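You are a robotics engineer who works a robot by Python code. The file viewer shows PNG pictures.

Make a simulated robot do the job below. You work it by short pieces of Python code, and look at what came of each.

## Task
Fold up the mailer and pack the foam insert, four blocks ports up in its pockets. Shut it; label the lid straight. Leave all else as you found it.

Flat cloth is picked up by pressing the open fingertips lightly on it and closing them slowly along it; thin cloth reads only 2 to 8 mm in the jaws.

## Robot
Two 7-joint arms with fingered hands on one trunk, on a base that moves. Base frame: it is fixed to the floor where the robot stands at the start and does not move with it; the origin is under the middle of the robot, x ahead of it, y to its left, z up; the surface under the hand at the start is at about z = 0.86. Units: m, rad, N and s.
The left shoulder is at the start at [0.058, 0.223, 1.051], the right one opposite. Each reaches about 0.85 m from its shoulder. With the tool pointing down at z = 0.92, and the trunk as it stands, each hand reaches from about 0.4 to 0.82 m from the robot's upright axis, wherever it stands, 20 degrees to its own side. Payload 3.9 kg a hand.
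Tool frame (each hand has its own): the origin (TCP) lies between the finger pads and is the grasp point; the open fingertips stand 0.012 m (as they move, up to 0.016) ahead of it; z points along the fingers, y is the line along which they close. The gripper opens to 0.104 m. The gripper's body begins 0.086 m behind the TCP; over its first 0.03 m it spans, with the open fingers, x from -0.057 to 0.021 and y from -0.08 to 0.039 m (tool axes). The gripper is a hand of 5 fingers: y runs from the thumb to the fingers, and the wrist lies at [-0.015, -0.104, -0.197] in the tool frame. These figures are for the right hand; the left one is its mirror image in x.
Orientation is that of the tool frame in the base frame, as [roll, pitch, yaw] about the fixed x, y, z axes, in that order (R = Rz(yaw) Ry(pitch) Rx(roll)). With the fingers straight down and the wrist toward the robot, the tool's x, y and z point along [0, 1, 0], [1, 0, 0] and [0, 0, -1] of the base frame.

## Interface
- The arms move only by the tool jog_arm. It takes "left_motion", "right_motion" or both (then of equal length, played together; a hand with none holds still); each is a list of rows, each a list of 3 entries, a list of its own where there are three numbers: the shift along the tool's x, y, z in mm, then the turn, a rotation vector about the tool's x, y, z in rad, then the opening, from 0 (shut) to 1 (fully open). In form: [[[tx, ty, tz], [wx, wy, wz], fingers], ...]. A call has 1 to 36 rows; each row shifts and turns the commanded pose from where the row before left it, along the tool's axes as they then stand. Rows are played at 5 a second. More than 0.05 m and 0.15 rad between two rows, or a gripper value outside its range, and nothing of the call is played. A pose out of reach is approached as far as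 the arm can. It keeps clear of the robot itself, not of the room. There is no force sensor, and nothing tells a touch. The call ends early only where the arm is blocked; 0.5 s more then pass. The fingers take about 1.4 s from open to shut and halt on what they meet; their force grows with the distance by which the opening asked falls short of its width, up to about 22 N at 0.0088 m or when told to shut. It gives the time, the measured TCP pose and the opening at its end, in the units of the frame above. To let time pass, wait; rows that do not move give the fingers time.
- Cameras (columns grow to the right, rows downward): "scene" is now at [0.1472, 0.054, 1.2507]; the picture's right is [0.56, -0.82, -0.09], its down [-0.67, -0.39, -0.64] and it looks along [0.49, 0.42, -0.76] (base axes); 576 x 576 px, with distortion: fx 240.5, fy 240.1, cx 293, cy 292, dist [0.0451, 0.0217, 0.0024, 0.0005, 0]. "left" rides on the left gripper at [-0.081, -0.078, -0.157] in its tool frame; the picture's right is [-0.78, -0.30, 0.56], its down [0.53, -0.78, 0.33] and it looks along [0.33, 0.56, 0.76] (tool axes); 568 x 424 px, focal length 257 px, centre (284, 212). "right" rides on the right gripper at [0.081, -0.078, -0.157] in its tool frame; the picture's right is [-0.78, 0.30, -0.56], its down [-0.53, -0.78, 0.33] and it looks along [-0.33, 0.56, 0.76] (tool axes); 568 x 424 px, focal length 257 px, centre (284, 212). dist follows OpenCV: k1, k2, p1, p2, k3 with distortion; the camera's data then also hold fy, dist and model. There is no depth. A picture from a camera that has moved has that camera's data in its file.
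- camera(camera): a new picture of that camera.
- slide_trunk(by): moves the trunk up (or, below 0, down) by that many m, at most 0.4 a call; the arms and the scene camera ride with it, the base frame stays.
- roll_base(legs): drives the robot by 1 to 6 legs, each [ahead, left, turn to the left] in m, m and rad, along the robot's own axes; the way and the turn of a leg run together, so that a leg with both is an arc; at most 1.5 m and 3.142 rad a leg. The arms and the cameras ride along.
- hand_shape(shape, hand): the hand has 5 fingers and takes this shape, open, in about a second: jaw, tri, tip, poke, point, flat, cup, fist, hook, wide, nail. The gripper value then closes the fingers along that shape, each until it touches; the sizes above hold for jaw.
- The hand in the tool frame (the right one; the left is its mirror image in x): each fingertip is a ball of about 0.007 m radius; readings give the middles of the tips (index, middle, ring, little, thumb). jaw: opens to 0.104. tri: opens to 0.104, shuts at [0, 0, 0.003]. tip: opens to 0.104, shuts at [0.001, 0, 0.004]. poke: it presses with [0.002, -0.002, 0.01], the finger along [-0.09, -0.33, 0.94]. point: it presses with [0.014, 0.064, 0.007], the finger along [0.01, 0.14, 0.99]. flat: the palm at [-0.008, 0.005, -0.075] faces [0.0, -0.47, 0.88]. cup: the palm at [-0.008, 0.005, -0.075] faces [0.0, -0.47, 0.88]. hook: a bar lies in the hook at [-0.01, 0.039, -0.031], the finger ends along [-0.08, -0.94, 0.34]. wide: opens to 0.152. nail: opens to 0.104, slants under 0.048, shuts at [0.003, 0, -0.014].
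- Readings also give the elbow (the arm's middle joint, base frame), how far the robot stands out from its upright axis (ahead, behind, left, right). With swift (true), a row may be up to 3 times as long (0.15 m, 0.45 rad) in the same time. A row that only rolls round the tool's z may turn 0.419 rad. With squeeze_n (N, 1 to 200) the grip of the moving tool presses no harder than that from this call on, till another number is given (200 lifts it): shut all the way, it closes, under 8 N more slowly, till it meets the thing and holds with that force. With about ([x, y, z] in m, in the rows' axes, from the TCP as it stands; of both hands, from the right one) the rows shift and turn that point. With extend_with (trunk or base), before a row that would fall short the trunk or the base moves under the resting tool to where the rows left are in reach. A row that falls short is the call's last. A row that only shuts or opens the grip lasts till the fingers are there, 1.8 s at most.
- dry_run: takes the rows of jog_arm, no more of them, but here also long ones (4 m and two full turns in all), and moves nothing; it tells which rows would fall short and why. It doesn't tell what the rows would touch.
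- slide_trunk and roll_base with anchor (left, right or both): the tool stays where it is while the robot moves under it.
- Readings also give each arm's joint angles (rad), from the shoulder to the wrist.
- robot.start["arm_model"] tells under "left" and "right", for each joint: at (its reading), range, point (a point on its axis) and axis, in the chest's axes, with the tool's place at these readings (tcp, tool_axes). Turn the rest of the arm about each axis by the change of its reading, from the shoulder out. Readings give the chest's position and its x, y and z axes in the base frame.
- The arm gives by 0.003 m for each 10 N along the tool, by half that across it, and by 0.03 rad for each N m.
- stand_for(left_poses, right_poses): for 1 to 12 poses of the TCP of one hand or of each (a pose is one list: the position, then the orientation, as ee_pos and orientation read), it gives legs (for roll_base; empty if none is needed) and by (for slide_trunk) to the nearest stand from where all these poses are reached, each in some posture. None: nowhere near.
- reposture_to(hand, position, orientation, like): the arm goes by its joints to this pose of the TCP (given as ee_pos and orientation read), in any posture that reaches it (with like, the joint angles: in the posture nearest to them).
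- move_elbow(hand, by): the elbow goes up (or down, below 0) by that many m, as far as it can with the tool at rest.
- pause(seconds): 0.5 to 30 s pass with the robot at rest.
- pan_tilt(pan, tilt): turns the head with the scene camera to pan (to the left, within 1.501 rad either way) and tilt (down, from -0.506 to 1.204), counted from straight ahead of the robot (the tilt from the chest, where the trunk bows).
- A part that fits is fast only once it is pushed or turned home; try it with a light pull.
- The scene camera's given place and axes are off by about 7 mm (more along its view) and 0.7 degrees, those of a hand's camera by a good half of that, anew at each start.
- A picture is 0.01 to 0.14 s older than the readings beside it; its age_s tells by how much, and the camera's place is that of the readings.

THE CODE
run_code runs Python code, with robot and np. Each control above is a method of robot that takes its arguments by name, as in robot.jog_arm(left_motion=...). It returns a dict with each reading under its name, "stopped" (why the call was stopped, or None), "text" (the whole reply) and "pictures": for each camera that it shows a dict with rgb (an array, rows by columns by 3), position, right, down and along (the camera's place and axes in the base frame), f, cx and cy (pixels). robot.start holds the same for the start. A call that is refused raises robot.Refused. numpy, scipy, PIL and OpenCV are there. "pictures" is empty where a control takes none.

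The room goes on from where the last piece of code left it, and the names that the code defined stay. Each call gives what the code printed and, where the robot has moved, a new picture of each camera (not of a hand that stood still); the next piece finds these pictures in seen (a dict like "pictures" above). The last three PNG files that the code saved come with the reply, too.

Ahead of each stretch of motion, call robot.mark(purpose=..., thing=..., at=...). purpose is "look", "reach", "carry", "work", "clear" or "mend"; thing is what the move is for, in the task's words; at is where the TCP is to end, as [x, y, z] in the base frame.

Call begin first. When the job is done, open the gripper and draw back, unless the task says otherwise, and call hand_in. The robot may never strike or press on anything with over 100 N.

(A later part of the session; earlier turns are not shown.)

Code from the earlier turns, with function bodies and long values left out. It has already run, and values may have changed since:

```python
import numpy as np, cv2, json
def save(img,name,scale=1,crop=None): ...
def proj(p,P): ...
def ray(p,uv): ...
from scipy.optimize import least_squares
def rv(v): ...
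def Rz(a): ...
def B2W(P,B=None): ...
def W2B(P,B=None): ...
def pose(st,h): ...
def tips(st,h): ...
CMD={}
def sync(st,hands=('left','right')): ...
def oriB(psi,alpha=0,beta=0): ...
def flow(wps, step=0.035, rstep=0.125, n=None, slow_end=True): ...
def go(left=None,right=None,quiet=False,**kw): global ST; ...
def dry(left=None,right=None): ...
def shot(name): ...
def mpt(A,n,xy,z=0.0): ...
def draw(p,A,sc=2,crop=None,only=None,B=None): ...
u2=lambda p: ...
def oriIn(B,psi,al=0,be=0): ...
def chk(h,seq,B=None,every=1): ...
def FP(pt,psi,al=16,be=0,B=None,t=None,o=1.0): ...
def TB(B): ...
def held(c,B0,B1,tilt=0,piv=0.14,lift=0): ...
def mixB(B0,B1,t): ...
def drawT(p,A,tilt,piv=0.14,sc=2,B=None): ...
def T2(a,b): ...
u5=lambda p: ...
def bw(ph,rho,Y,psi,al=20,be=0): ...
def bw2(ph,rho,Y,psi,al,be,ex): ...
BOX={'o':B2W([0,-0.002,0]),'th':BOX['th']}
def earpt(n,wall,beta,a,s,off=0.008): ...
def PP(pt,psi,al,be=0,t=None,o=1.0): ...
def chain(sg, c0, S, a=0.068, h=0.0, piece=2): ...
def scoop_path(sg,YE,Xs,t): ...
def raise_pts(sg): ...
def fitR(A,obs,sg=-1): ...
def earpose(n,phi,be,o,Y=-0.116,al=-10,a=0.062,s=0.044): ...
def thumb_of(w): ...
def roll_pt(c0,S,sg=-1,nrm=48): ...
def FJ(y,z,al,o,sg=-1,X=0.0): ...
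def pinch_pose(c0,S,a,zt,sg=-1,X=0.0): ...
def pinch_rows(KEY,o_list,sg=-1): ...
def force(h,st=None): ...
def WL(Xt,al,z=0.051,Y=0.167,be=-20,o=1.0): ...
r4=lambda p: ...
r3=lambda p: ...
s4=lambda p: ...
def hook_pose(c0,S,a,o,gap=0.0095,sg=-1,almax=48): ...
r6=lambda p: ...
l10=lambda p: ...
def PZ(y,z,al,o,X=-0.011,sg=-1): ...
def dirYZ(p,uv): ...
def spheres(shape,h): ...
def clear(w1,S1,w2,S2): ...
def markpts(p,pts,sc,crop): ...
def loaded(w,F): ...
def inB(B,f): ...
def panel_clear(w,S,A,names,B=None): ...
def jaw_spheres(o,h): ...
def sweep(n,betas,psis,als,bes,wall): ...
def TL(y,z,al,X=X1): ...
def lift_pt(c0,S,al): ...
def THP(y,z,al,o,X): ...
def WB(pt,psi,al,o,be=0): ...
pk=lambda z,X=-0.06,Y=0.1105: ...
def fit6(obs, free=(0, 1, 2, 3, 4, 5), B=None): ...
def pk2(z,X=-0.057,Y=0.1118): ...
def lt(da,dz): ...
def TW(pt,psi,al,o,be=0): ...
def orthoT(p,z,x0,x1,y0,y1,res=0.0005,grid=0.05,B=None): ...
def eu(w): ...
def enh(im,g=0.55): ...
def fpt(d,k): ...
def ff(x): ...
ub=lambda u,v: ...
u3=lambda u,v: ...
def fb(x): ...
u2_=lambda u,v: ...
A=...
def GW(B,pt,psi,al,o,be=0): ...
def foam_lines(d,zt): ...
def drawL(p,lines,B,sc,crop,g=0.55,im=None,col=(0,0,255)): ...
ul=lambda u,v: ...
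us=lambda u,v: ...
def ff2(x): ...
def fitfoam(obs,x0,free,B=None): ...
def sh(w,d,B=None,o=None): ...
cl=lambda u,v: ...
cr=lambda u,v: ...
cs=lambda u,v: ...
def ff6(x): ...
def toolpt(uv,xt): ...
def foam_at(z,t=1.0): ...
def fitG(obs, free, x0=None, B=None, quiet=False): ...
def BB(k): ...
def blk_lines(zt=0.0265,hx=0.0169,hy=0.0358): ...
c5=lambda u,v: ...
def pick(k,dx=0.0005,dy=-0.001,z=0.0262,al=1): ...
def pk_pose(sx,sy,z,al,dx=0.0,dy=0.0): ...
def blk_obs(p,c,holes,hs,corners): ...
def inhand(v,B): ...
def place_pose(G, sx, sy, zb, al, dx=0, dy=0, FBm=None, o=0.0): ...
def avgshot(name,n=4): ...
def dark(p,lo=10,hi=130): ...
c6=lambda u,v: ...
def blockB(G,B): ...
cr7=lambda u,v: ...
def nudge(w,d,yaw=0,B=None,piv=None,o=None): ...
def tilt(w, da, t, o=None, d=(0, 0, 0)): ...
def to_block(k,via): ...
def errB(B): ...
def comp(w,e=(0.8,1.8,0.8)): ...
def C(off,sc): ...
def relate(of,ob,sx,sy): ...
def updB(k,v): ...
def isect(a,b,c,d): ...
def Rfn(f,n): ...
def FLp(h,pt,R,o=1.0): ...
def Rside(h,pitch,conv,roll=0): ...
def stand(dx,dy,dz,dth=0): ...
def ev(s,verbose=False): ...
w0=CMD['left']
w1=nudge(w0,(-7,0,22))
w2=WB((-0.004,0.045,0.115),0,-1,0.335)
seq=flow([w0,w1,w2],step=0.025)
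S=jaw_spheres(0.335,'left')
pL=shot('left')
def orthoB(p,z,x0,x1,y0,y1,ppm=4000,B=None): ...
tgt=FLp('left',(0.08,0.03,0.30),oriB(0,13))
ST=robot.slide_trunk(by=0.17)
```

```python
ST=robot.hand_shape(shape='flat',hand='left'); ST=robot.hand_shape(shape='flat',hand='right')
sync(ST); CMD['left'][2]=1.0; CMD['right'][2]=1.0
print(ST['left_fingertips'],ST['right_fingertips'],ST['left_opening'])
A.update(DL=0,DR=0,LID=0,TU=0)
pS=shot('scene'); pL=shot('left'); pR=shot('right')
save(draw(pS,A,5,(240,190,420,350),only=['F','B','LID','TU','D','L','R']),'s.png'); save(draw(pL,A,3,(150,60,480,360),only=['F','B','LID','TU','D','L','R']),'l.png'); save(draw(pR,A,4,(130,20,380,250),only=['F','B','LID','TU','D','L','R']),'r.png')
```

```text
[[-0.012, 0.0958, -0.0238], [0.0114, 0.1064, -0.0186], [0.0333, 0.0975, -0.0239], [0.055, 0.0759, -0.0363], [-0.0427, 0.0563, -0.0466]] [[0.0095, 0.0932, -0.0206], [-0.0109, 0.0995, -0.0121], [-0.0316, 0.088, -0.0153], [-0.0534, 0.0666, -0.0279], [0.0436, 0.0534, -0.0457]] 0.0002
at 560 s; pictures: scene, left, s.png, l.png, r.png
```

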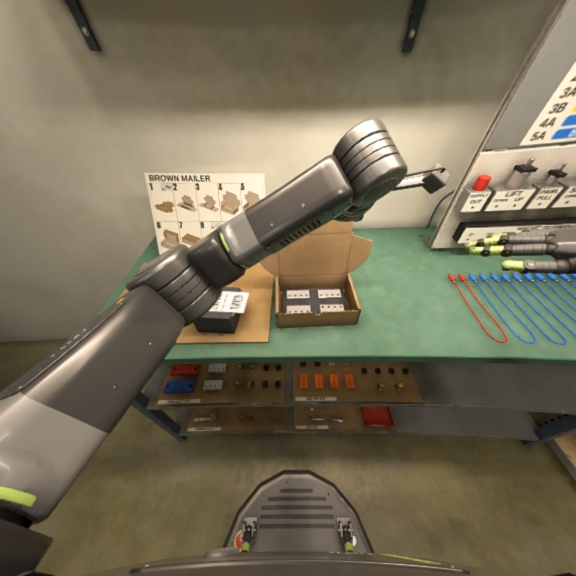

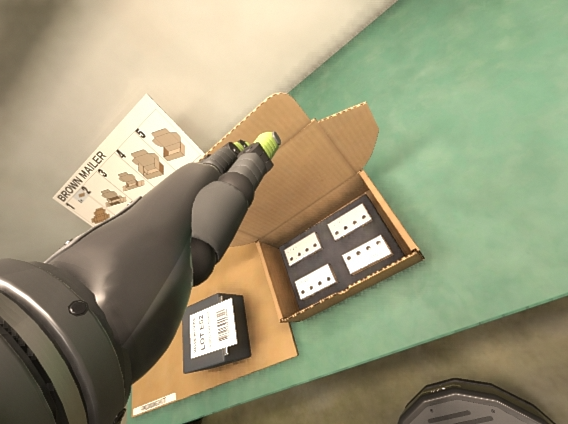

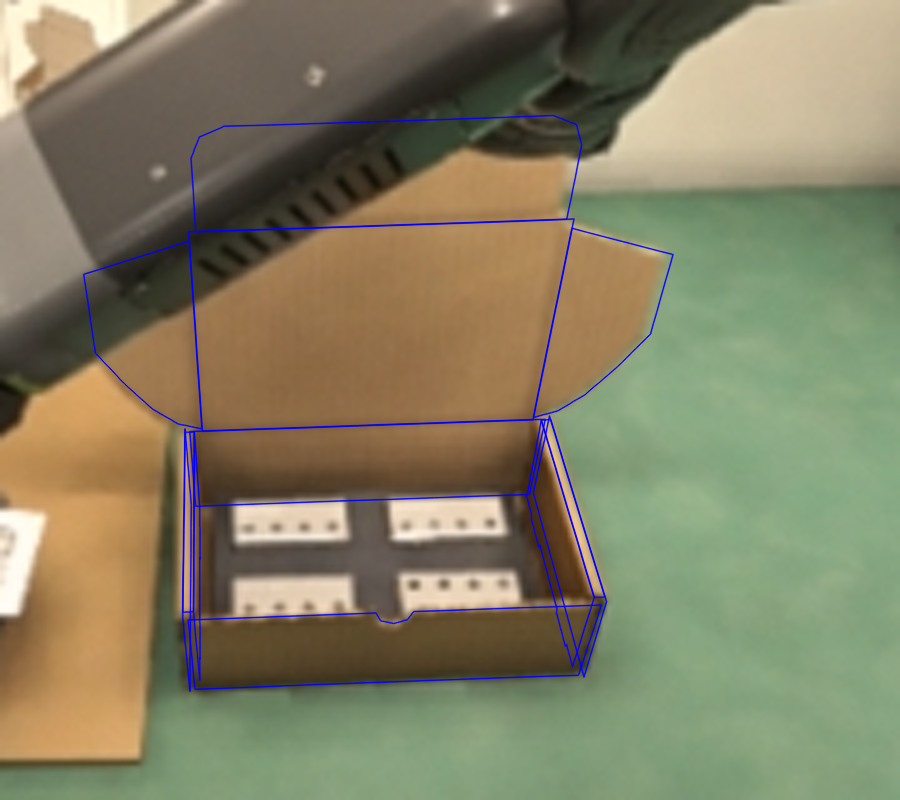

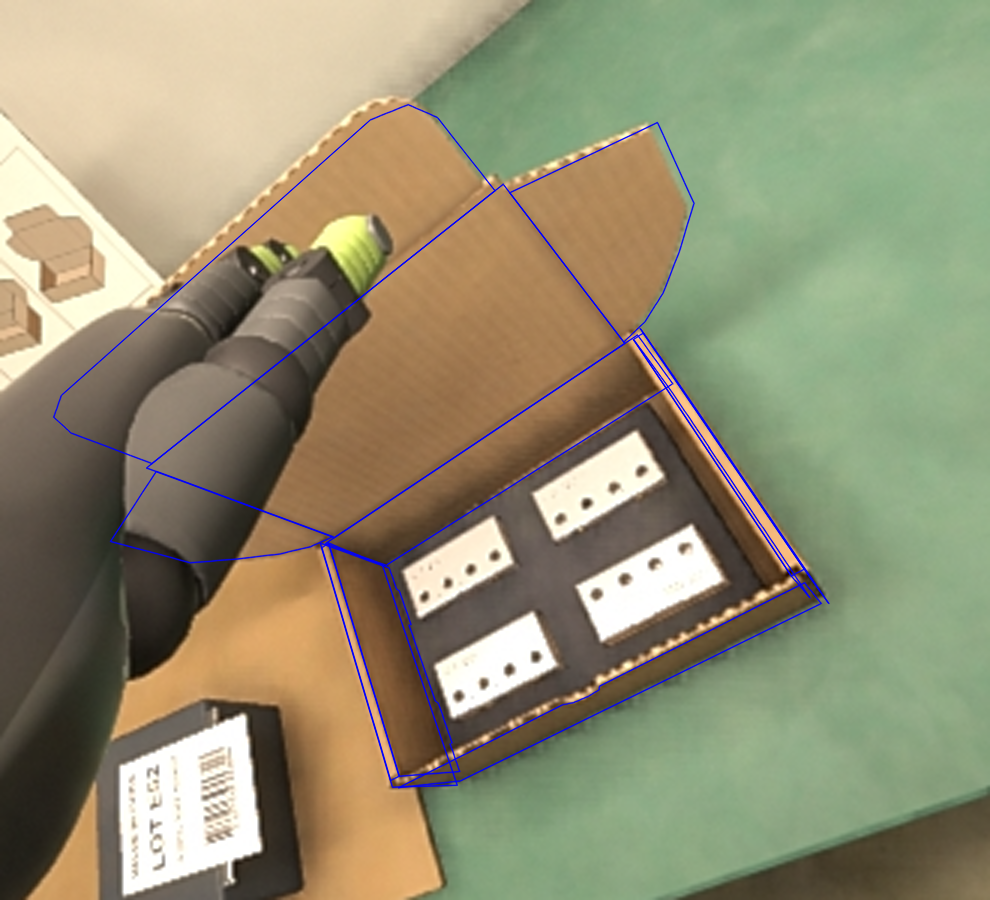

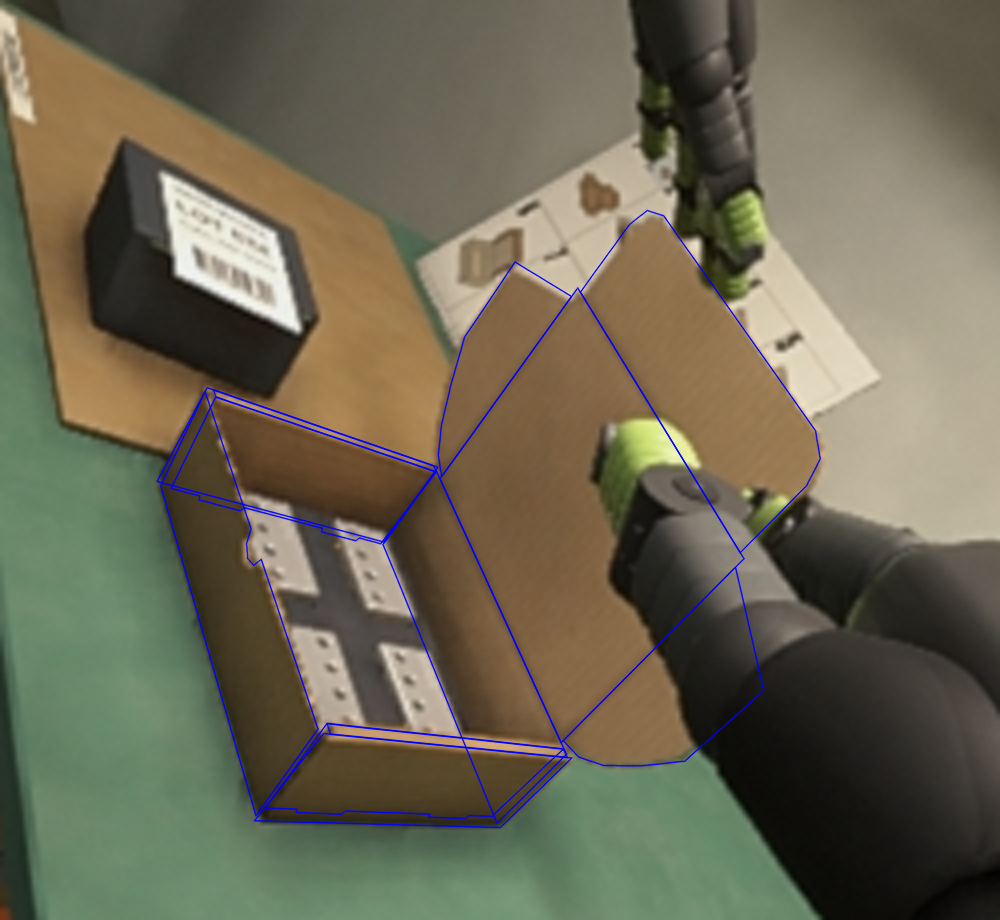

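```python
save(pL['rgb'],'l.png',6,(250,80,440,280)); save(pR['rgb'],'r.png',6,(160,60,350,240)); save(pS['rgb'],'s.png',8,(265,215,385,335))
```

```text
at 560 s; pictures: l.png, r.png, s.png
```

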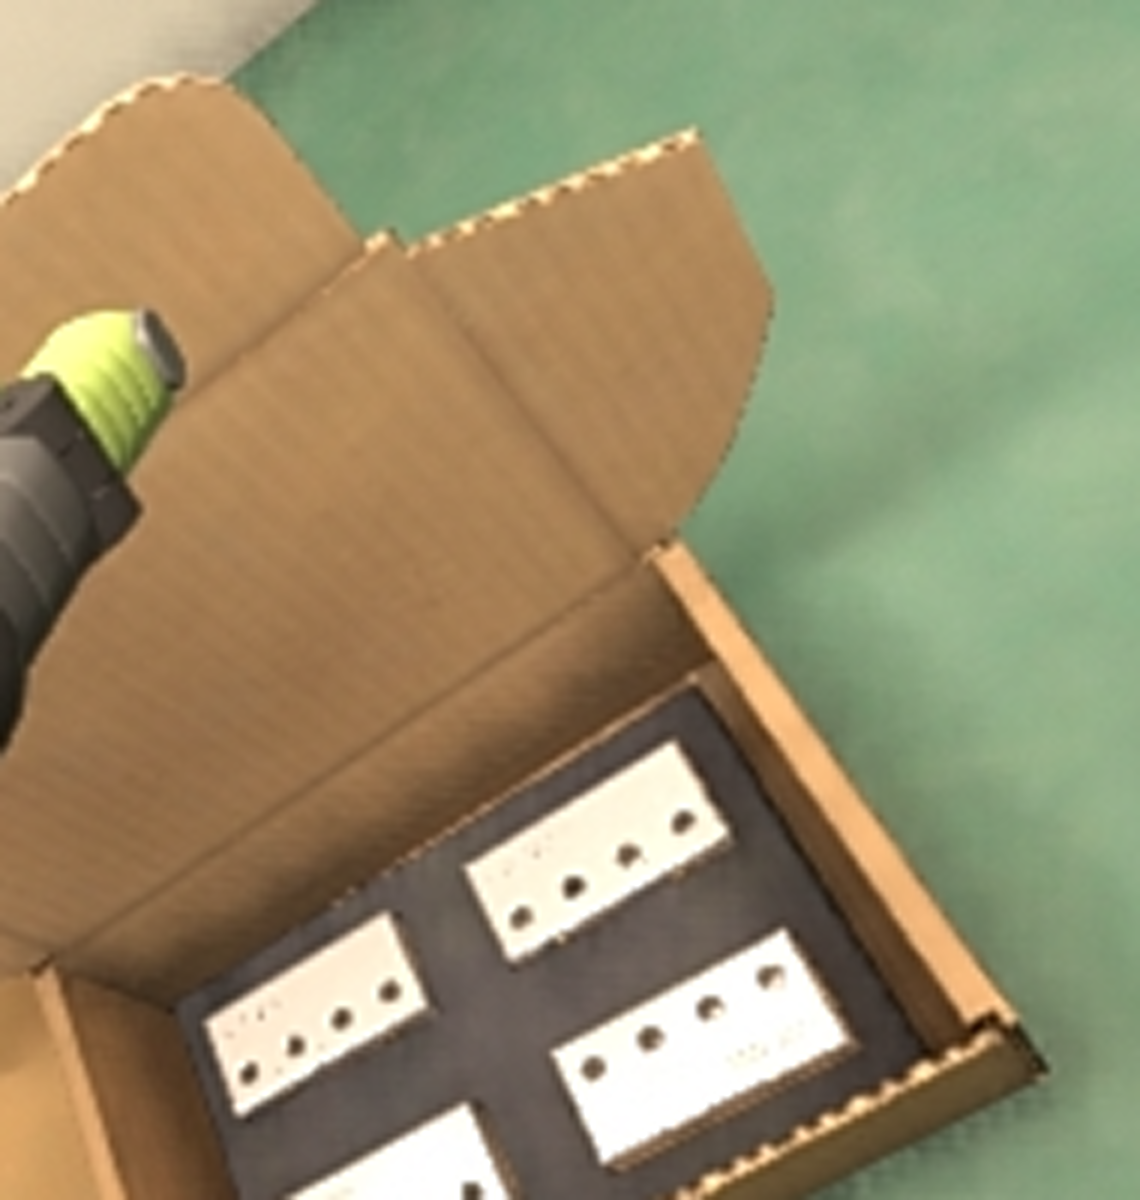

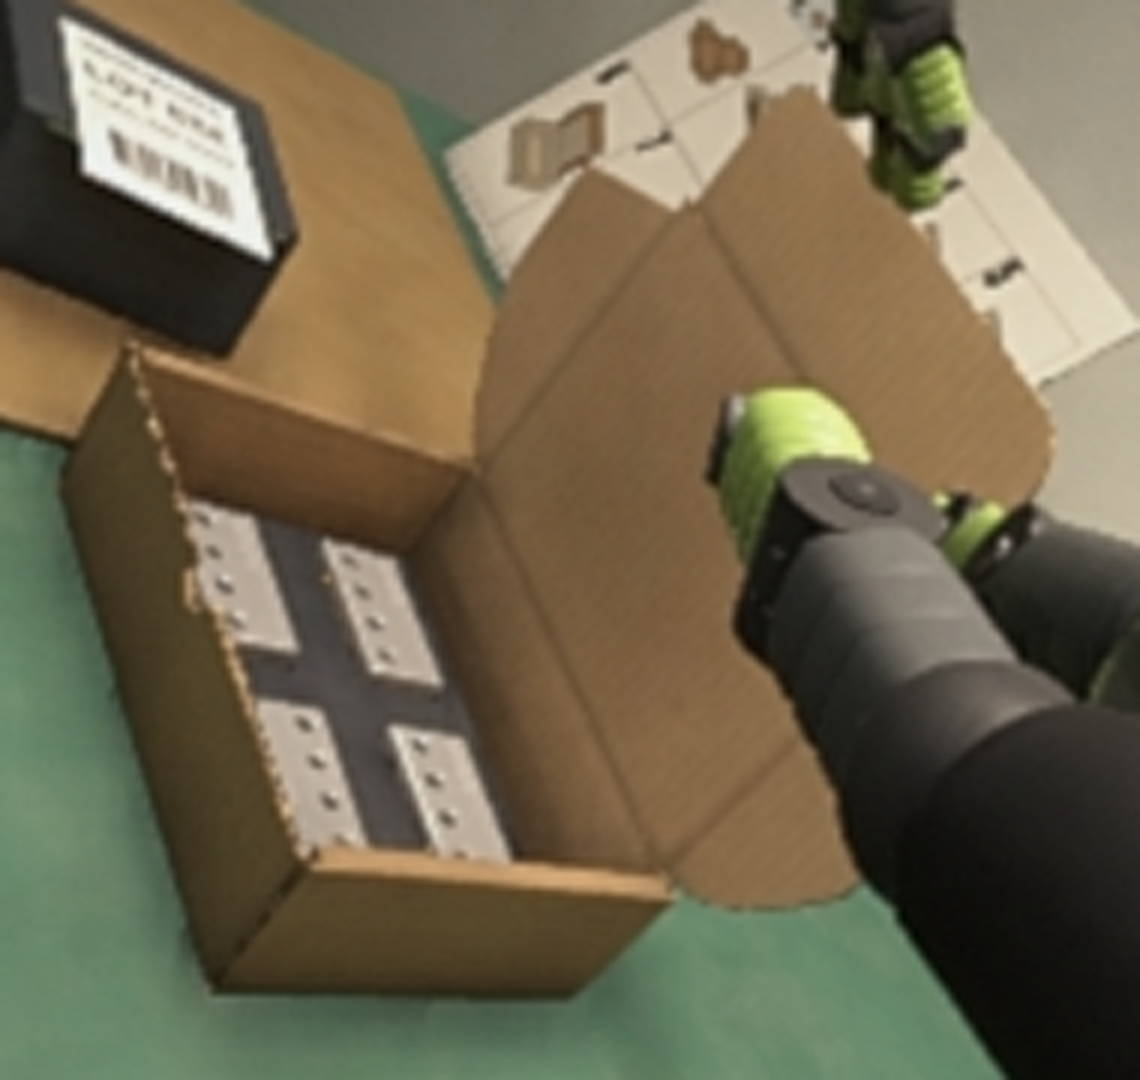

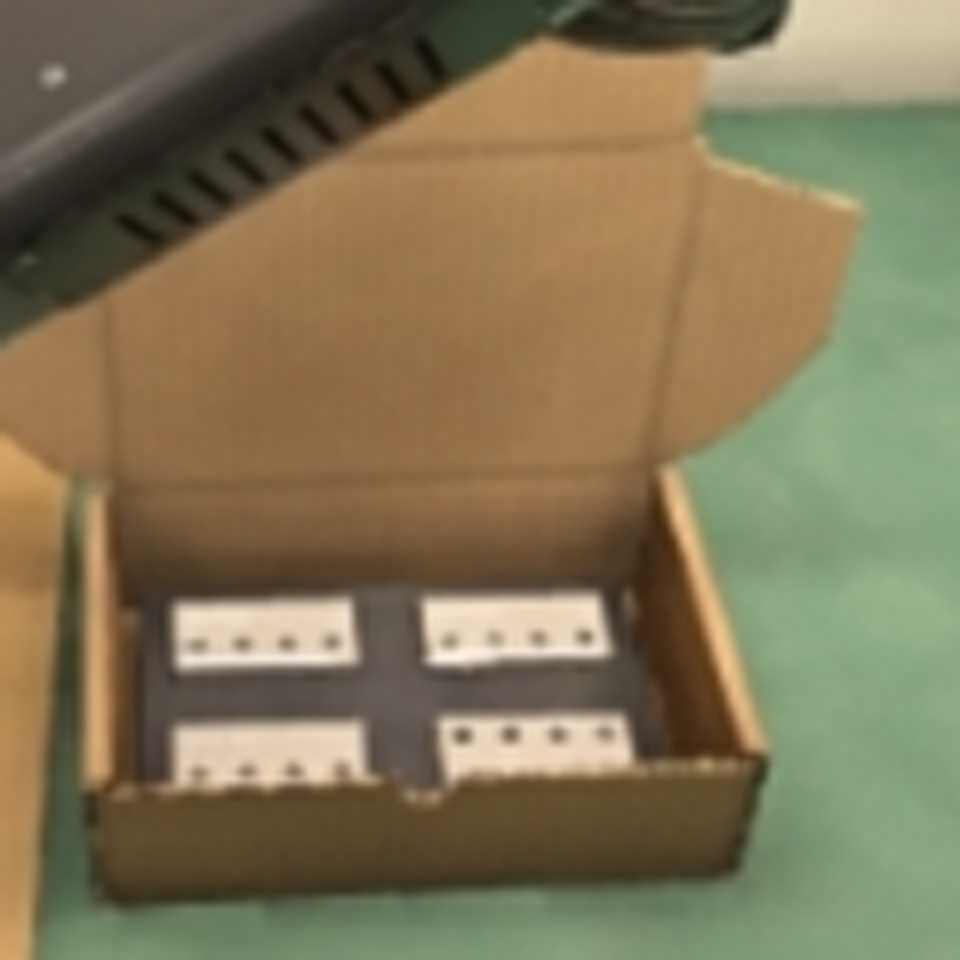

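```python
def cp(off,sc): return lambda x,y: np.array([(x+0.5)/sc-0.5+off[0],(y+0.5)/sc-0.5+off[1]])
def fitL(obs,free,A_=None,B_=None,pose_free=True,sig=1.0,quiet=False):
    # obs: (pic, panel, (a,b) or ((a,b),(a,b)), uv); per-picture pixel shifts with prior sig
    A_=dict(A_ or A); B_=dict(B_ or BOX); pics=[]
    for o in obs:
        if not any(o[0] is q for q in pics): pics.append(o[0])
    n=len(free)
    def un(x):
        Aa={**A_,**dict(zip(free,x[:n]))}; d=x[n:n+4]
        Bb={'o':B_['o']+Rz(B_['th'])@np.array([d[0],d[1],d[3]])/1000,'th':B_['th']+np.radians(d[2])}; return Aa,Bb
    def f(x):
        Aa,Bb=un(x); out=[]
        for p,pn,ab,uv in obs:
            i=[k for k,q in enumerate(pics) if q is p][0]; uv=uv+x[n+4+2*i:n+6+2*i]; ab=np.array(ab,float)
            if ab.ndim==1: out+=list(proj(p,B2W(mpt(Aa,pn,ab),Bb))[0]-uv)
            else:
                W=B2W([mpt(Aa,pn,q) for q in ab],Bb); nn=np.cross(W[0]-p['position'],W[1]-p['position']); nn/=np.linalg.norm(nn); out.append(250*nn@ray(p,uv)[0])
        pr=x[n:n+4]*([0.02,0.02,0.05,0.5] if pose_free else 10)
        return np.r_[out,pr,x[n+4:]/sig]
    r=least_squares(f,np.r_[[A_.get(k,0) for k in free],np.zeros(4+2*len(pics))]); Aa,Bb=un(r.x)
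    if not quiet: print(dict(zip(free,np.round(r.x[:n],1))),'dX,dY,dyaw,dz',np.round(r.x[n:n+4],1),'shifts',np.round(r.x[n+4:],1),'\nres',np.round(r.fun[:-4-2*len(pics)],1))
    return Aa,Bb
cl,cr,cs=cp((250,80),6),cp((160,60),6),cp((265,215),8)
TE=((0.0625,-0.08),(0.0625,0.08))
obs=[(pL,'DR',(0.061,0.124),cl(692,132)),(pL,'LID',(0.150,-0.107),cl(388,234)),(pL,'TU',TE,cl(20,188)),(pL,'TU',TE,cl(110,112)),(pL,'LID',(0,-0.107),cl(640,557)),(pL,'LID',(0,0.107),cl(55,957)),(pL,'F',(0.0697,0.115),cl(995,1035)),
 (pR,'DL',(0.061,-0.124),cr(592,163)),(pR,'LID',(0.150,0.107),cr(690,203)),(pR,'TU',TE,cr(850,140)),(pR,'TU',TE,cr(1020,375)),(pR,'LID',(0,-0.107),cr(663,868)),(pR,'LID',(0,0.107),cr(480,477)),(pR,'F',(0.0697,0.115),cr(303,862)),(pR,'F',(0.0697,-0.115),cr(133,347)),(pR,'F',(0,0.115),cr(213,985)),
 (pS,'DR',(0.061,0.124),cs(861,207)),(pS,'LID',(0.150,-0.107),cs(702,141)),(pS,'LID',(0,-0.107),cs(652,467)),(pS,'LID',(0,0.107),cs(116,490)),(pS,'F',(0.0697,0.115),cs(758,760)),(pS,'F',(0.0697,-0.115),cs(100,793))]
print(mpt(A,'F',(0.0697,0.115)))
A1,B1=fitL(obs,['LID','TU'])
print(W2B(B2W(mpt(A1,'TU',(0.0625,0)),B1)))
```

```text
[-0.0795 -0.115   0.0718]
{'LID': np.float64(-0.9), 'TU': np.float64(-2.8)} dX,dY,dyaw,dz [ 3.   1.6  0.4 -1.5] shifts [ 0.3 -0.1  0.1 -0.4 -0.  -0.1] 
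res [-0.2 -2.  -0.1  1.2  0.4 -0.2 -0.6  1.2  1.4 -0.5 -0.2 -0.2  0.4 -0.7 -0.1 -0.8 -0.6 -0.3  0.   1.1 -0.1  0.6  0.2 -0.9 -0.5  0.9 -0.4  0.1  0.5 -0.7  0.7
  0.5 -0.9  0.2  0.3 -0.1 -0.3  0.3 -0.2 -0.4]
[0.0839 0.0022 0.2828]
at 560 s; pictures: none, as the robot has not moved
```

```python
BOX.update(o=np.r_[B1['o'][:2],0.86],th=B1['th']); A.update(LID=-0.9,TU=-2.0)
FT={'right':np.array([-0.0114,0.1064,-0.0186]),'left':np.array([0.0114,0.1064,-0.0186])}
def flat_spheres(h):
    S=[]
    def seg(a,b,r0,r1,n):
        for t in np.linspace(0,1,n): S.append((*(np.array(a)*(1-t)+np.array(b)*t),r0*(1-t)+r1*t))
    tp=[(0.012,0.0958,-0.0238),(-0.0114,0.1064,-0.0186),(-0.0333,0.0975,-0.0239),(-0.055,0.0759,-0.0363)]
    mcp=[(0.010,0.026,-0.064),(-0.008,0.028,-0.064),(-0.026,0.023,-0.067),(-0.043,0.016,-0.071)]
    for m,t in zip(mcp,tp): seg(m,t,0.0105,0.0072,16)
    seg((0.03,0.01,-0.07),(0.0427,0.0563,-0.0466),0.012,0.008,8); seg((0.015,-0.025,-0.085),(0.028,0.005,-0.072),0.02,0.017,3)
    for m in mcp: seg(m,(m[0]*0.55-0.008,-0.035,-0.125),0.013,0.02,5)
    seg((-0.015,-0.045,-0.135),(-0.015,-0.104,-0.197),0.033,0.045,4)
    seg((0.02,-0.055,-0.145),(0.081,-0.083,-0.165),0.008,0.008,4); S.append((0.085,-0.085,-0.166,0.024))
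    S=np.array(S)
    if h=='left': S[:,0]*=-1
    return S
SF={h:flat_spheres(h) for h in('left','right')}
rF=0.0073; HG=np.array([0.076,0.0715]); rad=np.radians
def Rdown(g,yaw=0): return Rfn(rv([0,0,rad(yaw)])@[np.cos(rad(g)),0,-np.sin(rad(g))],rv([0,0,rad(yaw)])@[-np.sin(rad(g)),0,-np.cos(rad(g))])
def tuckpose(lam,tau,g,off,s=0.012,Y=0.03):
    th=rad(lam+tau); cr_=HG+0.150*np.array([-np.sin(rad(lam)),np.cos(rad(lam))]); u=np.array([-np.sin(th),np.cos(th)]); m=np.array([np.cos(th),np.sin(th)])
    f=np.array([np.cos(rad(g)),-np.sin(rad(g))]); up=np.array([np.sin(rad(g)),np.cos(rad(g))])
    if lam+tau<=90-g: E=cr_+0.0625*u+0.0012*m; Cc=E+s*f+rF*up
    else: a=0.0625-s-rF*rad(lam+tau-90+g); E=cr_+a*u+0.0012*m; Cc=E+rF*m
    d=(HG-E)/np.linalg.norm(HG-E); Cc=Cc+off/1000*d
    return FLp('left',(Cc[0],Y,Cc[1]),Rdown(g))
planA=[(-1,-2,18,-9),(0,-1,18,1),(3,1,18,3.5),(4,8,17,4),(4,18,14,5),(5,35,8,6.5),(9,60,2,6),(12,78,0,6),(12,100,0,6.5),(12,120,0,7.5),(11,138,0,8.5)]
WA=[tuckpose(*q) for q in planA]
for q,w in zip(planA,WA): print(q,np.round(W2B(w[0]+w[1]@FT['left']),4),panel_clear([w[0],w[1]],SF['left'],{**A,'LID':q[0],'TU':q[1]},['TU','LID']))
Rs_=Rside('right',18,18); sup=FLp('right',(0.076-0.133*np.sin(rad(4))-0.0085,-0.085,0.204),Rs_)
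for q,w in zip(planA[:7],WA): print(panel_clear(sup,SF['right'],{**A,'LID':q[0],'TU':q[1]},['TU','LID','DR']),round(clear(sup,SF['right'],w,SF['left']),3))
l0=CMD['left']; r0=CMD['right']; print(W2B(l0[0]+l0[1]@FT['left']),W2B(r0[0]+r0[1]@FT['right']))
lpre=FLp('left',(0.06,0.025,0.318),Rdown(20)); rpre=FLp('right',(0.02,-0.115,0.222),Rs_)
sl=flow([l0,lpre,WA[0]],n=12); sr=flow([r0,rpre,sup],n=12); print(len(sl),len(sr))
print([panel_clear(w,SF['left'],A,['TU'])['TU'] for w in sl]); print([min(panel_clear(w,SF['right'],A,['TU','LID','DR']).values()) for w in sr]); print([round(clear(a,SF['left'],b,SF['right']),3) for a,b in zip(sl,sr)])
dry(left=sl+WA[1:],right=sr+[sup]*(len(WA)-1))
```

```text
(-1, -2, 18, -9) [0.0971 0.03   0.2961] {'TU': 0.0075, 'LID': 0.0683}
(0, -1, 18, 1) [0.0919 0.03   0.2862] {'TU': -0.0017, 'LID': 0.0581}
(3, 1, 18, 3.5) [0.0788 0.03   0.2835] {'TU': -0.004, 'LID': 0.0546}
(4, 8, 17, 4) [0.0677 0.03   0.282 ] {'TU': -0.0043, 'LID': 0.0523}
(4, 18, 14, 5) [0.0574 0.03   0.2788] {'TU': -0.0051, 'LID': 0.0493}
(5, 35, 8, 6.5) [0.0382 0.03   0.2689] {'TU': -0.0064, 'LID': 0.0447}
(9, 60, 2, 6) [0.0094 0.03   0.2446] {'TU': -0.0054, 'LID': 0.0403}
(12, 78, 0, 6) [-0.0025  0.03    0.2217] {'TU': -0.0051, 'LID': 0.0379}
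(12, 100, 0, 6.5) [0.0007 0.03   0.2026] {'TU': -0.0066, 'LID': 0.037}
(12, 120, 0, 7.5) [0.0092 0.03   0.1878] {'TU': -0.0077, 'LID': 0.0318}
(11, 138, 0, 8.5) [0.0215 0.03   0.1786] {'TU': -0.0076, 'LID': 0.0238}
{'TU': 0.0151, 'LID': 0.0107, 'DR': 0.0207} 0.071
{'TU': 0.0122, 'LID': 0.0084, 'DR': 0.0193} 0.066
{'TU': 0.0036, 'LID': 0.0014, 'DR': 0.0157} 0.063
{'TU': -0.0004, 'LID': -0.0009, 'DR': 0.0148} 0.063
{'TU': -0.0023, 'LID': -0.0009, 'DR': 0.0148} 0.063
{'TU': -0.0083, 'LID': -0.0032, 'DR': 0.0139} 0.065
{'TU': -0.0024, 'LID': -0.0078, 'DR': 0.0101} 0.071
[ 0.0174 -0.0244  0.3005] [-0.129  -0.2574  0.323 ]
12 15
[0.0527, 0.0478, 0.0432, 0.0389, 0.0351, 0.0322, 0.03, 0.0253, 0.019, 0.0134, 0.01, 0.0077]
[0.2428, 0.2316, 0.2187, 0.2044, 0.1889, 0.1723, 0.1548, 0.137, 0.1193, 0.1007, 0.0819, 0.064, 0.0482, 0.0253, 0.0104]
[np.float64(0.153), np.float64(0.153), np.float64(0.148), np.float64(0.144), np.float64(0.14), np.float64(0.136), np.float64(0.132), np.float64(0.129), np.float64(0.125), np.float64(0.12), np.float64(0.111), np.float64(0.103)]
Traceback (most recent call last):
  File "code229", line 36, in <module>
    dry(left=sl+WA[1:],right=sr+[sup]*(len(WA)-1))
    ~~~^^^^^^^^^^^^^^^^^^^^^^^^^^^^^^^^^^^^^^^^^^^
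  File "code12", line 70, in dry
    print(robot.dry_run(**a)['text'])
          ~~~~~~~~~~~~~^^^^^
Refused: give rows for one hand, or as many for the one as for the other
at 560 s; pictures: none, as the robot has not moved
```

```python
Rs_=Rside('right',12,36); sup=FLp('right',(0.076-0.115*np.sin(rad(4))-0.0085,-0.087,0.186),Rs_)
for q,w in zip(planA[:7],WA): print(panel_clear(sup,SF['right'],{**A,'LID':q[0],'TU':q[1]},['TU','LID','DR']),round(clear(sup,SF['right'],w,SF['left']),3))
print(np.round(W2B(SF['right'][:,:3]@sup[1].T+sup[0])[[15,31,47,63,71,-1,-6]],3))
rpre=FLp('right',(0.02,-0.115,0.205),Rs_)
sr=flow([r0,rpre,sup],n=13); sl=flow([l0,lpre,WA[0]],n=len(sr)); print(len(sl),len(sr))
print([min(panel_clear(w,SF['right'],A,['TU','LID','DR']).values()) for w in sr]); print([round(float(clear(a,SF['left'],b,SF['right'])),3) for a,b in zip(sl,sr)])
dry(left=sl+WA[1:],right=sr+[sup]*(len(WA)-1))
chk('right',sr,every=3); chk('left',sl+WA[1:],every=5)
```

```text
{'TU': 0.0175, 'LID': 0.0092, 'DR': 0.0183} 0.096
{'TU': 0.0151, 'LID': 0.0073, 'DR': 0.017} 0.09
{'TU': 0.0083, 'LID': 0.0013, 'DR': 0.013} 0.088
{'TU': 0.0062, 'LID': -0.0008, 'DR': 0.0115} 0.087
{'TU': 0.0062, 'LID': -0.0008, 'DR': 0.0115} 0.086
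{'TU': 0.0043, 'LID': -0.0028, 'DR': 0.0098} 0.087
{'TU': -0.0009, 'LID': -0.0074, 'DR': 0.0033} 0.098
[[ 0.054 -0.091  0.211]
 [ 0.059 -0.087  0.186]
 [ 0.048 -0.096  0.167]
 [ 0.025 -0.114  0.151]
 [ 0.024 -0.114  0.251]
 [-0.089 -0.244  0.33 ]
 [-0.12  -0.29   0.239]]
14 14
[0.2421, 0.2291, 0.2142, 0.1975, 0.1794, 0.1602, 0.1402, 0.1202, 0.1012, 0.0815, 0.0625, 0.0475, 0.0243, 0.009]
[0.152, 0.152, 0.148, 0.144, 0.142, 0.142, 0.142, 0.145, 0.14, 0.132, 0.124, 0.118, 0.104, 0.096]
every row is in reach
left fingertips at the last pose, as now bent (base frame): [[0.512, 0.075, 1.039], [0.516, 0.1, 1.039], [0.5, 0.119, 1.039], [0.471, 0.133, 1.04], [0.476, 0.033, 1.04]]
right fingertips at the last pose, as now bent (base frame): [[0.577, -0.006, 1.07], [0.577, 0.001, 1.048], [0.566, -0.009, 1.029], [0.549, -0.033, 1.014], [0.558, -0.038, 1.113]]
0 [ 0.97  1.58 -0.88  1.7   2.42 -1.06 -0.95] e0.0000 el [-0.55 -0.33  0.39] wr [-0.25 -0.31  0.42]
3 [ 0.4   1.13  0.01  1.68  2.03 -1.34 -0.31] e0.0000 el [-0.5  -0.3   0.26] wr [-0.22 -0.29  0.39]
6 [ 0.47  0.95 -0.07  1.66  1.97 -1.29  0.07] e0.0000 el [-0.47 -0.27  0.22] wr [-0.19 -0.25  0.34]
9 [ 0.49  0.74 -0.11  1.61  1.86 -1.22  0.43] e0.0000 el [-0.44 -0.22  0.18] wr [-0.16 -0.2   0.29]
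12 [ 0.55  0.53 -0.18  1.47  1.74 -1.13  0.61] e0.0000 el [-0.4  -0.17  0.15] wr [-0.12 -0.14  0.25]
13 [ 0.59  0.5  -0.21  1.41  1.73 -1.12  0.58] e0.0000 el [-0.39 -0.15  0.15] wr [-0.1  -0.13  0.24]
0 [ 1.91  0.03 -1.68  1.45  1.27 -1.43  1.49] e0.0000 el [-0.26  0.43  0.49] wr [-0.18  0.14  0.48]
5 [ 1.87  0.14 -1.68  1.53  1.12 -1.42  1.49] e0.0000 el [-0.25  0.47  0.48] wr [-0.17  0.18  0.47]
10 [ 1.78  0.16 -1.64  1.48  0.98 -1.4   1.44] e0.0000 el [-0.25  0.47  0.45] wr [-0.15  0.19  0.45]
15 [ 1.71  0.17 -1.64  1.51  0.89 -1.4   1.47] e0.0000 el [-0.24  0.48  0.43] wr [-0.16  0.19  0.42]
20 [ 0.98  0.16 -1.31  1.85 -0.13 -1.69  1.33] e0.0000 el [-0.29  0.48  0.21] wr [-0.27  0.18  0.28]
23 [ 0.69  0.07 -1.06  1.72 -0.38 -1.47  1.1 ] e0.0000 el [-0.35  0.45  0.14] wr [-0.24  0.18  0.24]
at 560 s; pictures: scene
```

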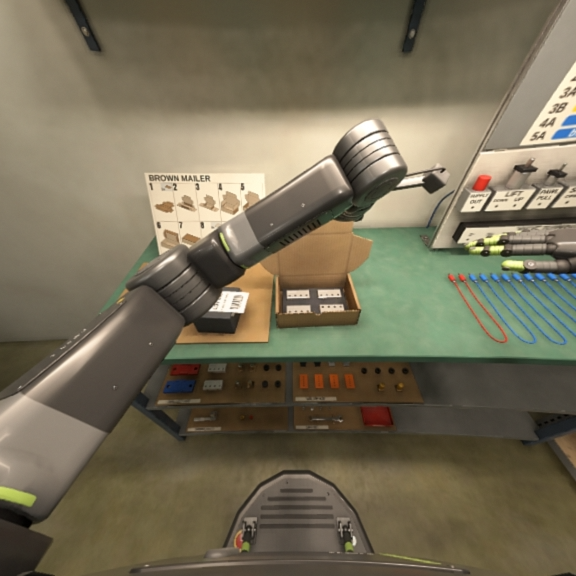

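```python
robot.mark(purpose='reach',thing='lid tuck flap',at=list(map(float,WA[0][0])))
go(left=sl,right=sr,squeeze_n=200)
def ftB(h): return np.round(W2B(tips(ST,h)),4)
print(ftB('left'),ftB('right'),ST['left_fingertips'],ST['right_fingertips'])
pS=shot('scene'); pL=shot('left'); pR=shot('right')
PN=['F','B','LID','TU','D','L','R']
save(draw(pL,A,2,only=PN),'l.png'); save(draw(pR,A,2,only=PN),'r.png')
```

```text
left tcpB [-0.0036  0.0201  0.2599] err mm [0.8 1.5 0.8] rot [-0.001  0.002 -0.002] open 0.0002 idx [0.0866 0.008  0.3   ] thb [ 0.0434 -0.0202  0.3158] q [ 1.47  0.11 -1.26  1.42  0.63 -1.58  1.2 ]
right tcpB [-0.0433 -0.0813  0.2151] err mm [ 1.8 -0.6  0.3] rot [-0.003 -0.003 -0.002] open 0.0 idx [ 0.053  -0.0891  0.2124] thb [ 0.0243 -0.1159  0.25  ] q [ 0.9   0.87 -0.97  1.41  2.45 -0.71  0.28]
[[ 0.0866  0.008   0.3   ]
 [ 0.098   0.0313  0.2967]
 [ 0.0883  0.0532  0.3003]
 [ 0.0649  0.075   0.3088]
 [ 0.0434 -0.0202  0.3158]] [[ 0.053  -0.0891  0.2124]
 [ 0.0616 -0.0889  0.1883]
 [ 0.05   -0.0979  0.1672]
 [ 0.027  -0.1144  0.1514]
 [ 0.0243 -0.1159  0.25  ]] [[-0.012, 0.0958, -0.0238], [0.0114, 0.1064, -0.0186], [0.0333, 0.0975, -0.0239], [0.055, 0.0759, -0.0363], [-0.0402, 0.0561, -0.0468]] [[0.0123, 0.0935, -0.0212], [-0.0098, 0.1062, -0.0198], [-0.0335, 0.0976, -0.0248], [-0.0548, 0.076, -0.0362], [0.041, 0.0554, -0.0473]]
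at 564 s; pictures: scene, right, left, l.png, r.png
```

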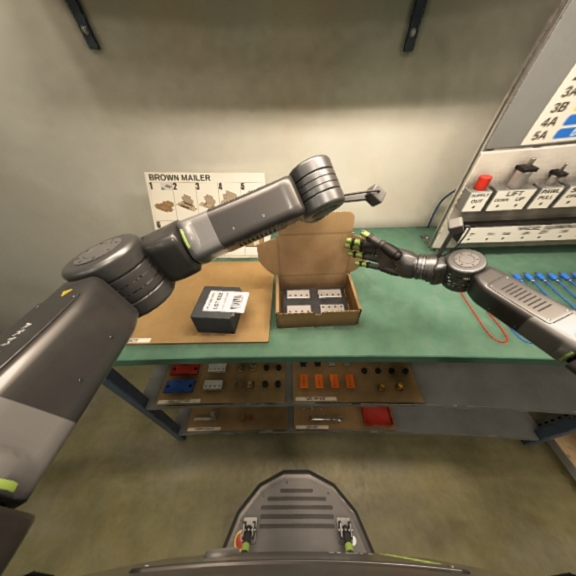

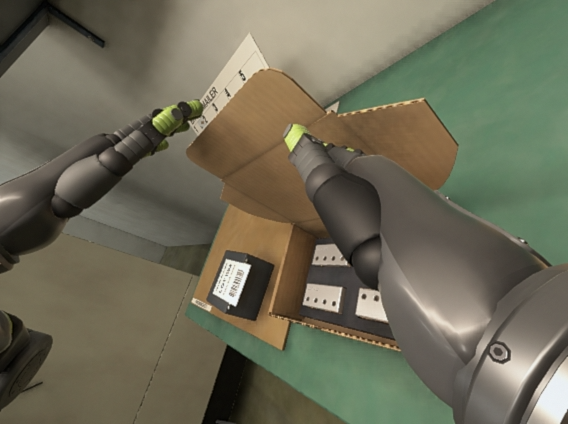

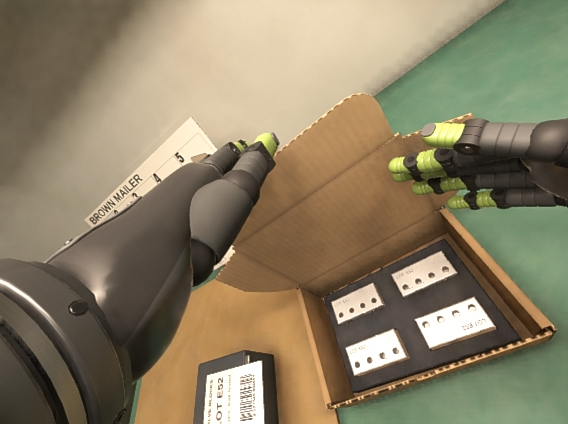

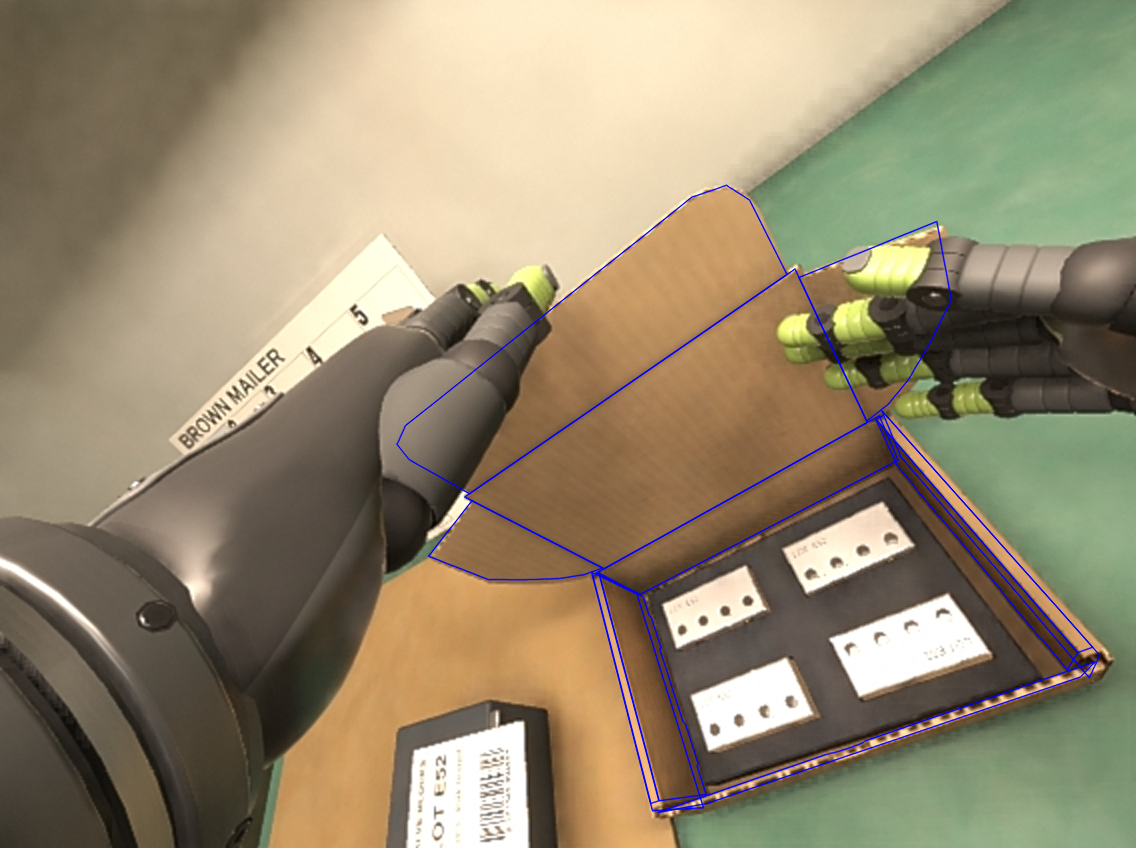

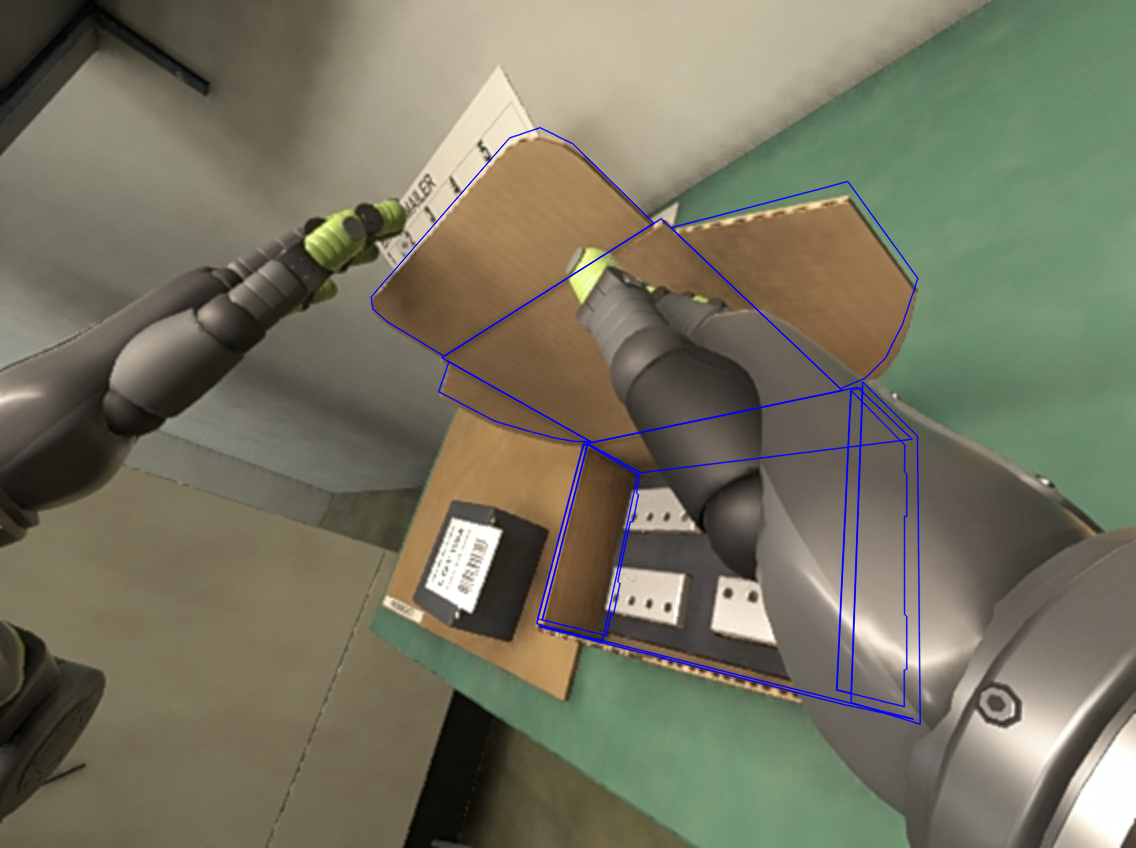

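```python
c2=cp((0,0),2)
obs2=[(pL,'DR',(0.061,0.124),c2(942,227)),(pL,'LID',(0.150,-0.107),c2(798,267)),(pL,'TU',TE,c2(580,280)),(pL,'TU',TE,c2(680,202)),(pL,'LID',(0,0.107),c2(603,572)),(pL,'F',(0.0697,0.115),c2(1100,663)),(pL,'F',(0.0697,-0.115),c2(660,814)),(pL,'DL',(0.061,-0.124),c2(429,555)),
 (pR,'DR',(0.061,0.124),c2(847,198)),(pR,'DR',(0.061,0.067),c2(917,293)),(pR,'TU',TE,c2(400,264)),(pR,'TU',TE,c2(490,162)),(pR,'F',(0.0697,-0.115),c2(541,627)),(pR,'LID',(0,0.107),c2(591,444)),(pR,'DL',(0.061,-0.124),c2(441,393))]
A1,B1=fitL(obs2,['LID','TU','DR','DL']); print(W2B(B2W(mpt(A1,'TU',(0.0625,0)),B1)))
A1,B1=fitL(obs+obs2,['LID','TU','DR','DL']); print(W2B(B2W(mpt(A1,'TU',(0.0625,0)),B1)))
save(pR['rgb'],'r.png',6,(140,50,350,200))
```

```text
{'LID': np.float64(-1.3), 'TU': np.float64(-5.7), 'DR': np.float64(5.4), 'DL': np.float64(-1.0)} dX,dY,dyaw,dz [-1.8 -0.1  0.2 -0.9] shifts [ 0.   0.7 -0.3  0. ] 
res [ 1.5  0.3 -1.5  1.   0.4 -0.4  0.8 -1.1 -0.9  0.1  0.1  0.4 -0.1  0.1 -0.  -0.8  0.4 -0.2  0.2 -0.1 -0.7  1.1  0.7  0.4 -0.7 -0.5]
[0.0838 0.0002 0.2831]
{'LID': np.float64(-1.5), 'TU': np.float64(-3.2), 'DR': np.float64(5.7), 'DL': np.float64(-0.6)} dX,dY,dyaw,dz [-1.6 -0.1  0.2 -0.9] shifts [ 0.5  0.3 -0.1 -0.6  0.1  0.1  0.1  0.7 -0.2 -0.1] 
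res [ 1.5  0.1 -0.7  0.5 -0.8 -1.4 -0.7  1.2  1.2 -0.2  0.3 -0.   0.6 -0.8  0.1 -0.9 -0.9 -0.7 -0.   1.1 -0.4  0.4  0.  -0.7 -1.   0.7 -0.5  0.3  0.8  0.   0.5
  0.  -1.   0.1  0.1 -0.1 -0.1  0.3 -0.2 -0.2  1.2  0.1 -1.8  0.6  1.3  0.5  0.8 -1.3 -1.1 -0.3 -0.   0.1 -0.1  0.1 -0.1 -1.   0.3 -0.3  0.4  0.1 -0.7  1.
  0.7  0.3 -0.8 -0.4]
[0.0817 0.0001 0.2833]
at 564 s; pictures: r.png
```

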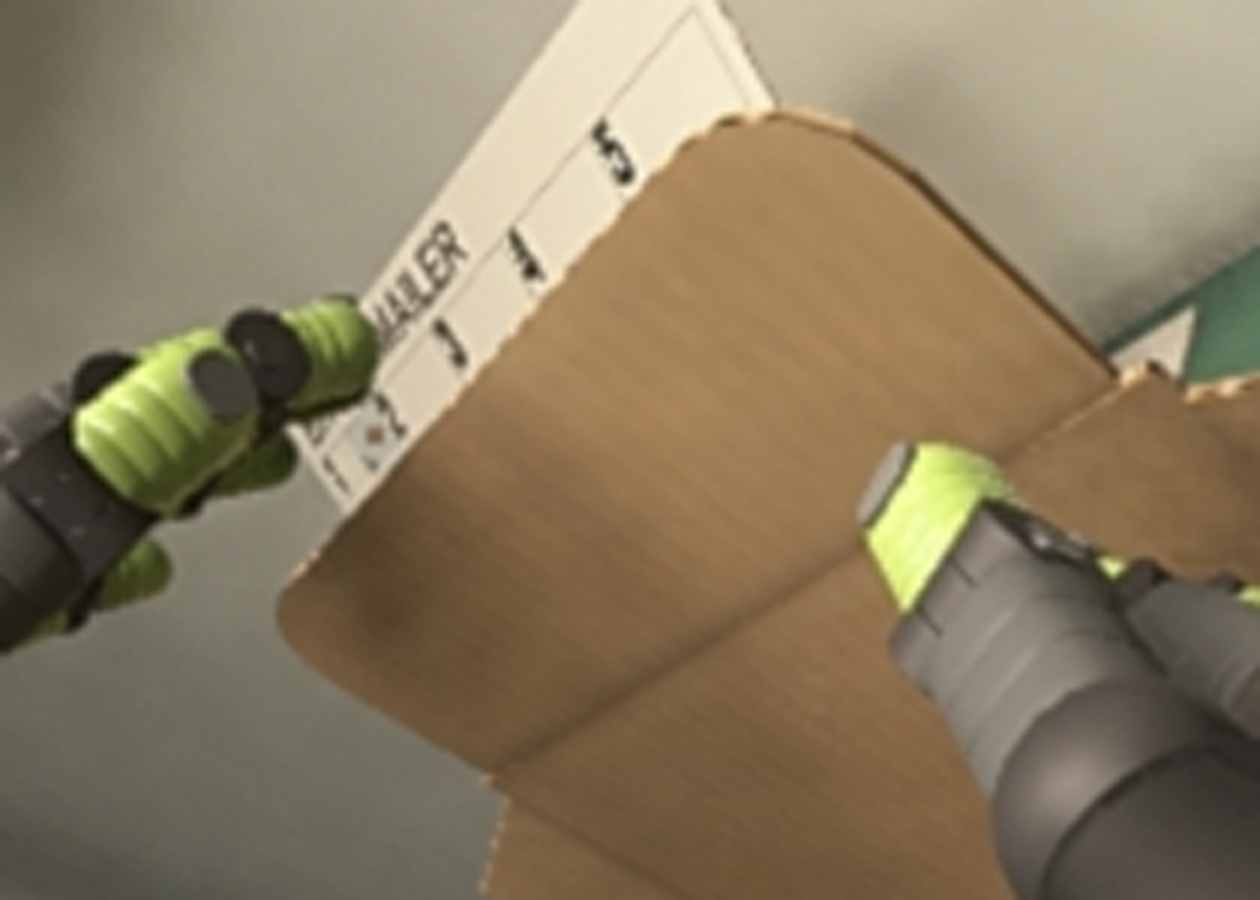

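```python
BOX.update(o=np.r_[B1['o'][:2],0.86],th=B1['th']); A.update(LID=-1.5,TU=-3.5,DR=3,DL=0); HG=np.array([0.076,0.071])
planA=[(-1.5,-4,18,0.5),(-1,-3.5,18,3.5),(1.5,-2,18,4),(4,1,18,4.5),(4,9,17,5),(4,18,14,5.5),(4,27,11,6),(5,36,8,7)]
WA=[tuckpose(*q) for q in planA]
robot.mark(purpose='work',thing='lid tuck flap',at=list(map(float,WA[-1][0])))
go(left=WA)
print(ftB('left'),np.round(W2B(WA[-1][0]+WA[-1][1]@FT['left']),4),ST['left_fingertips'],ST['right_fingertips'],force('left'),force('right'))
pL=shot('left'); pR=shot('right'); A.update(LID=5,TU=36)
save(draw(pL,A,2,only=PN),'l.png'); save(draw(pR,A,2,only=PN),'r.png')
```

```text
left tcpB [-0.0536  0.0192  0.2181] err mm [2.4 0.6 5. ] rot [-0.001 -0.026  0.001] open 0.0963 idx [0.0271 0.0073 0.2746] thb [-0.0186 -0.0209  0.2823] q [ 1.37  0.17 -1.42  1.75  0.36 -1.67  1.46]
[[ 0.0271  0.0073  0.2746]
 [ 0.0398  0.0298  0.2814]
 [ 0.0302  0.0517  0.2814]
 [ 0.0036  0.0743  0.2797]
 [-0.0186 -0.0209  0.2823]] [0.0375 0.03   0.2672] [[-0.012, 0.0958, -0.0229], [0.0105, 0.1101, -0.0245], [0.0324, 0.1012, -0.0281], [0.055, 0.0759, -0.0363], [-0.0402, 0.0561, -0.0468]] [[0.0123, 0.0935, -0.0212], [-0.0118, 0.1042, -0.0179], [-0.0335, 0.0976, -0.0248], [-0.0548, 0.076, -0.0362], [0.041, 0.0554, -0.0473]] [20.6  3.9 21.5] [-0.5  0.3 -5.5]
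at 567 s; pictures: scene, left, l.png, r.png
```

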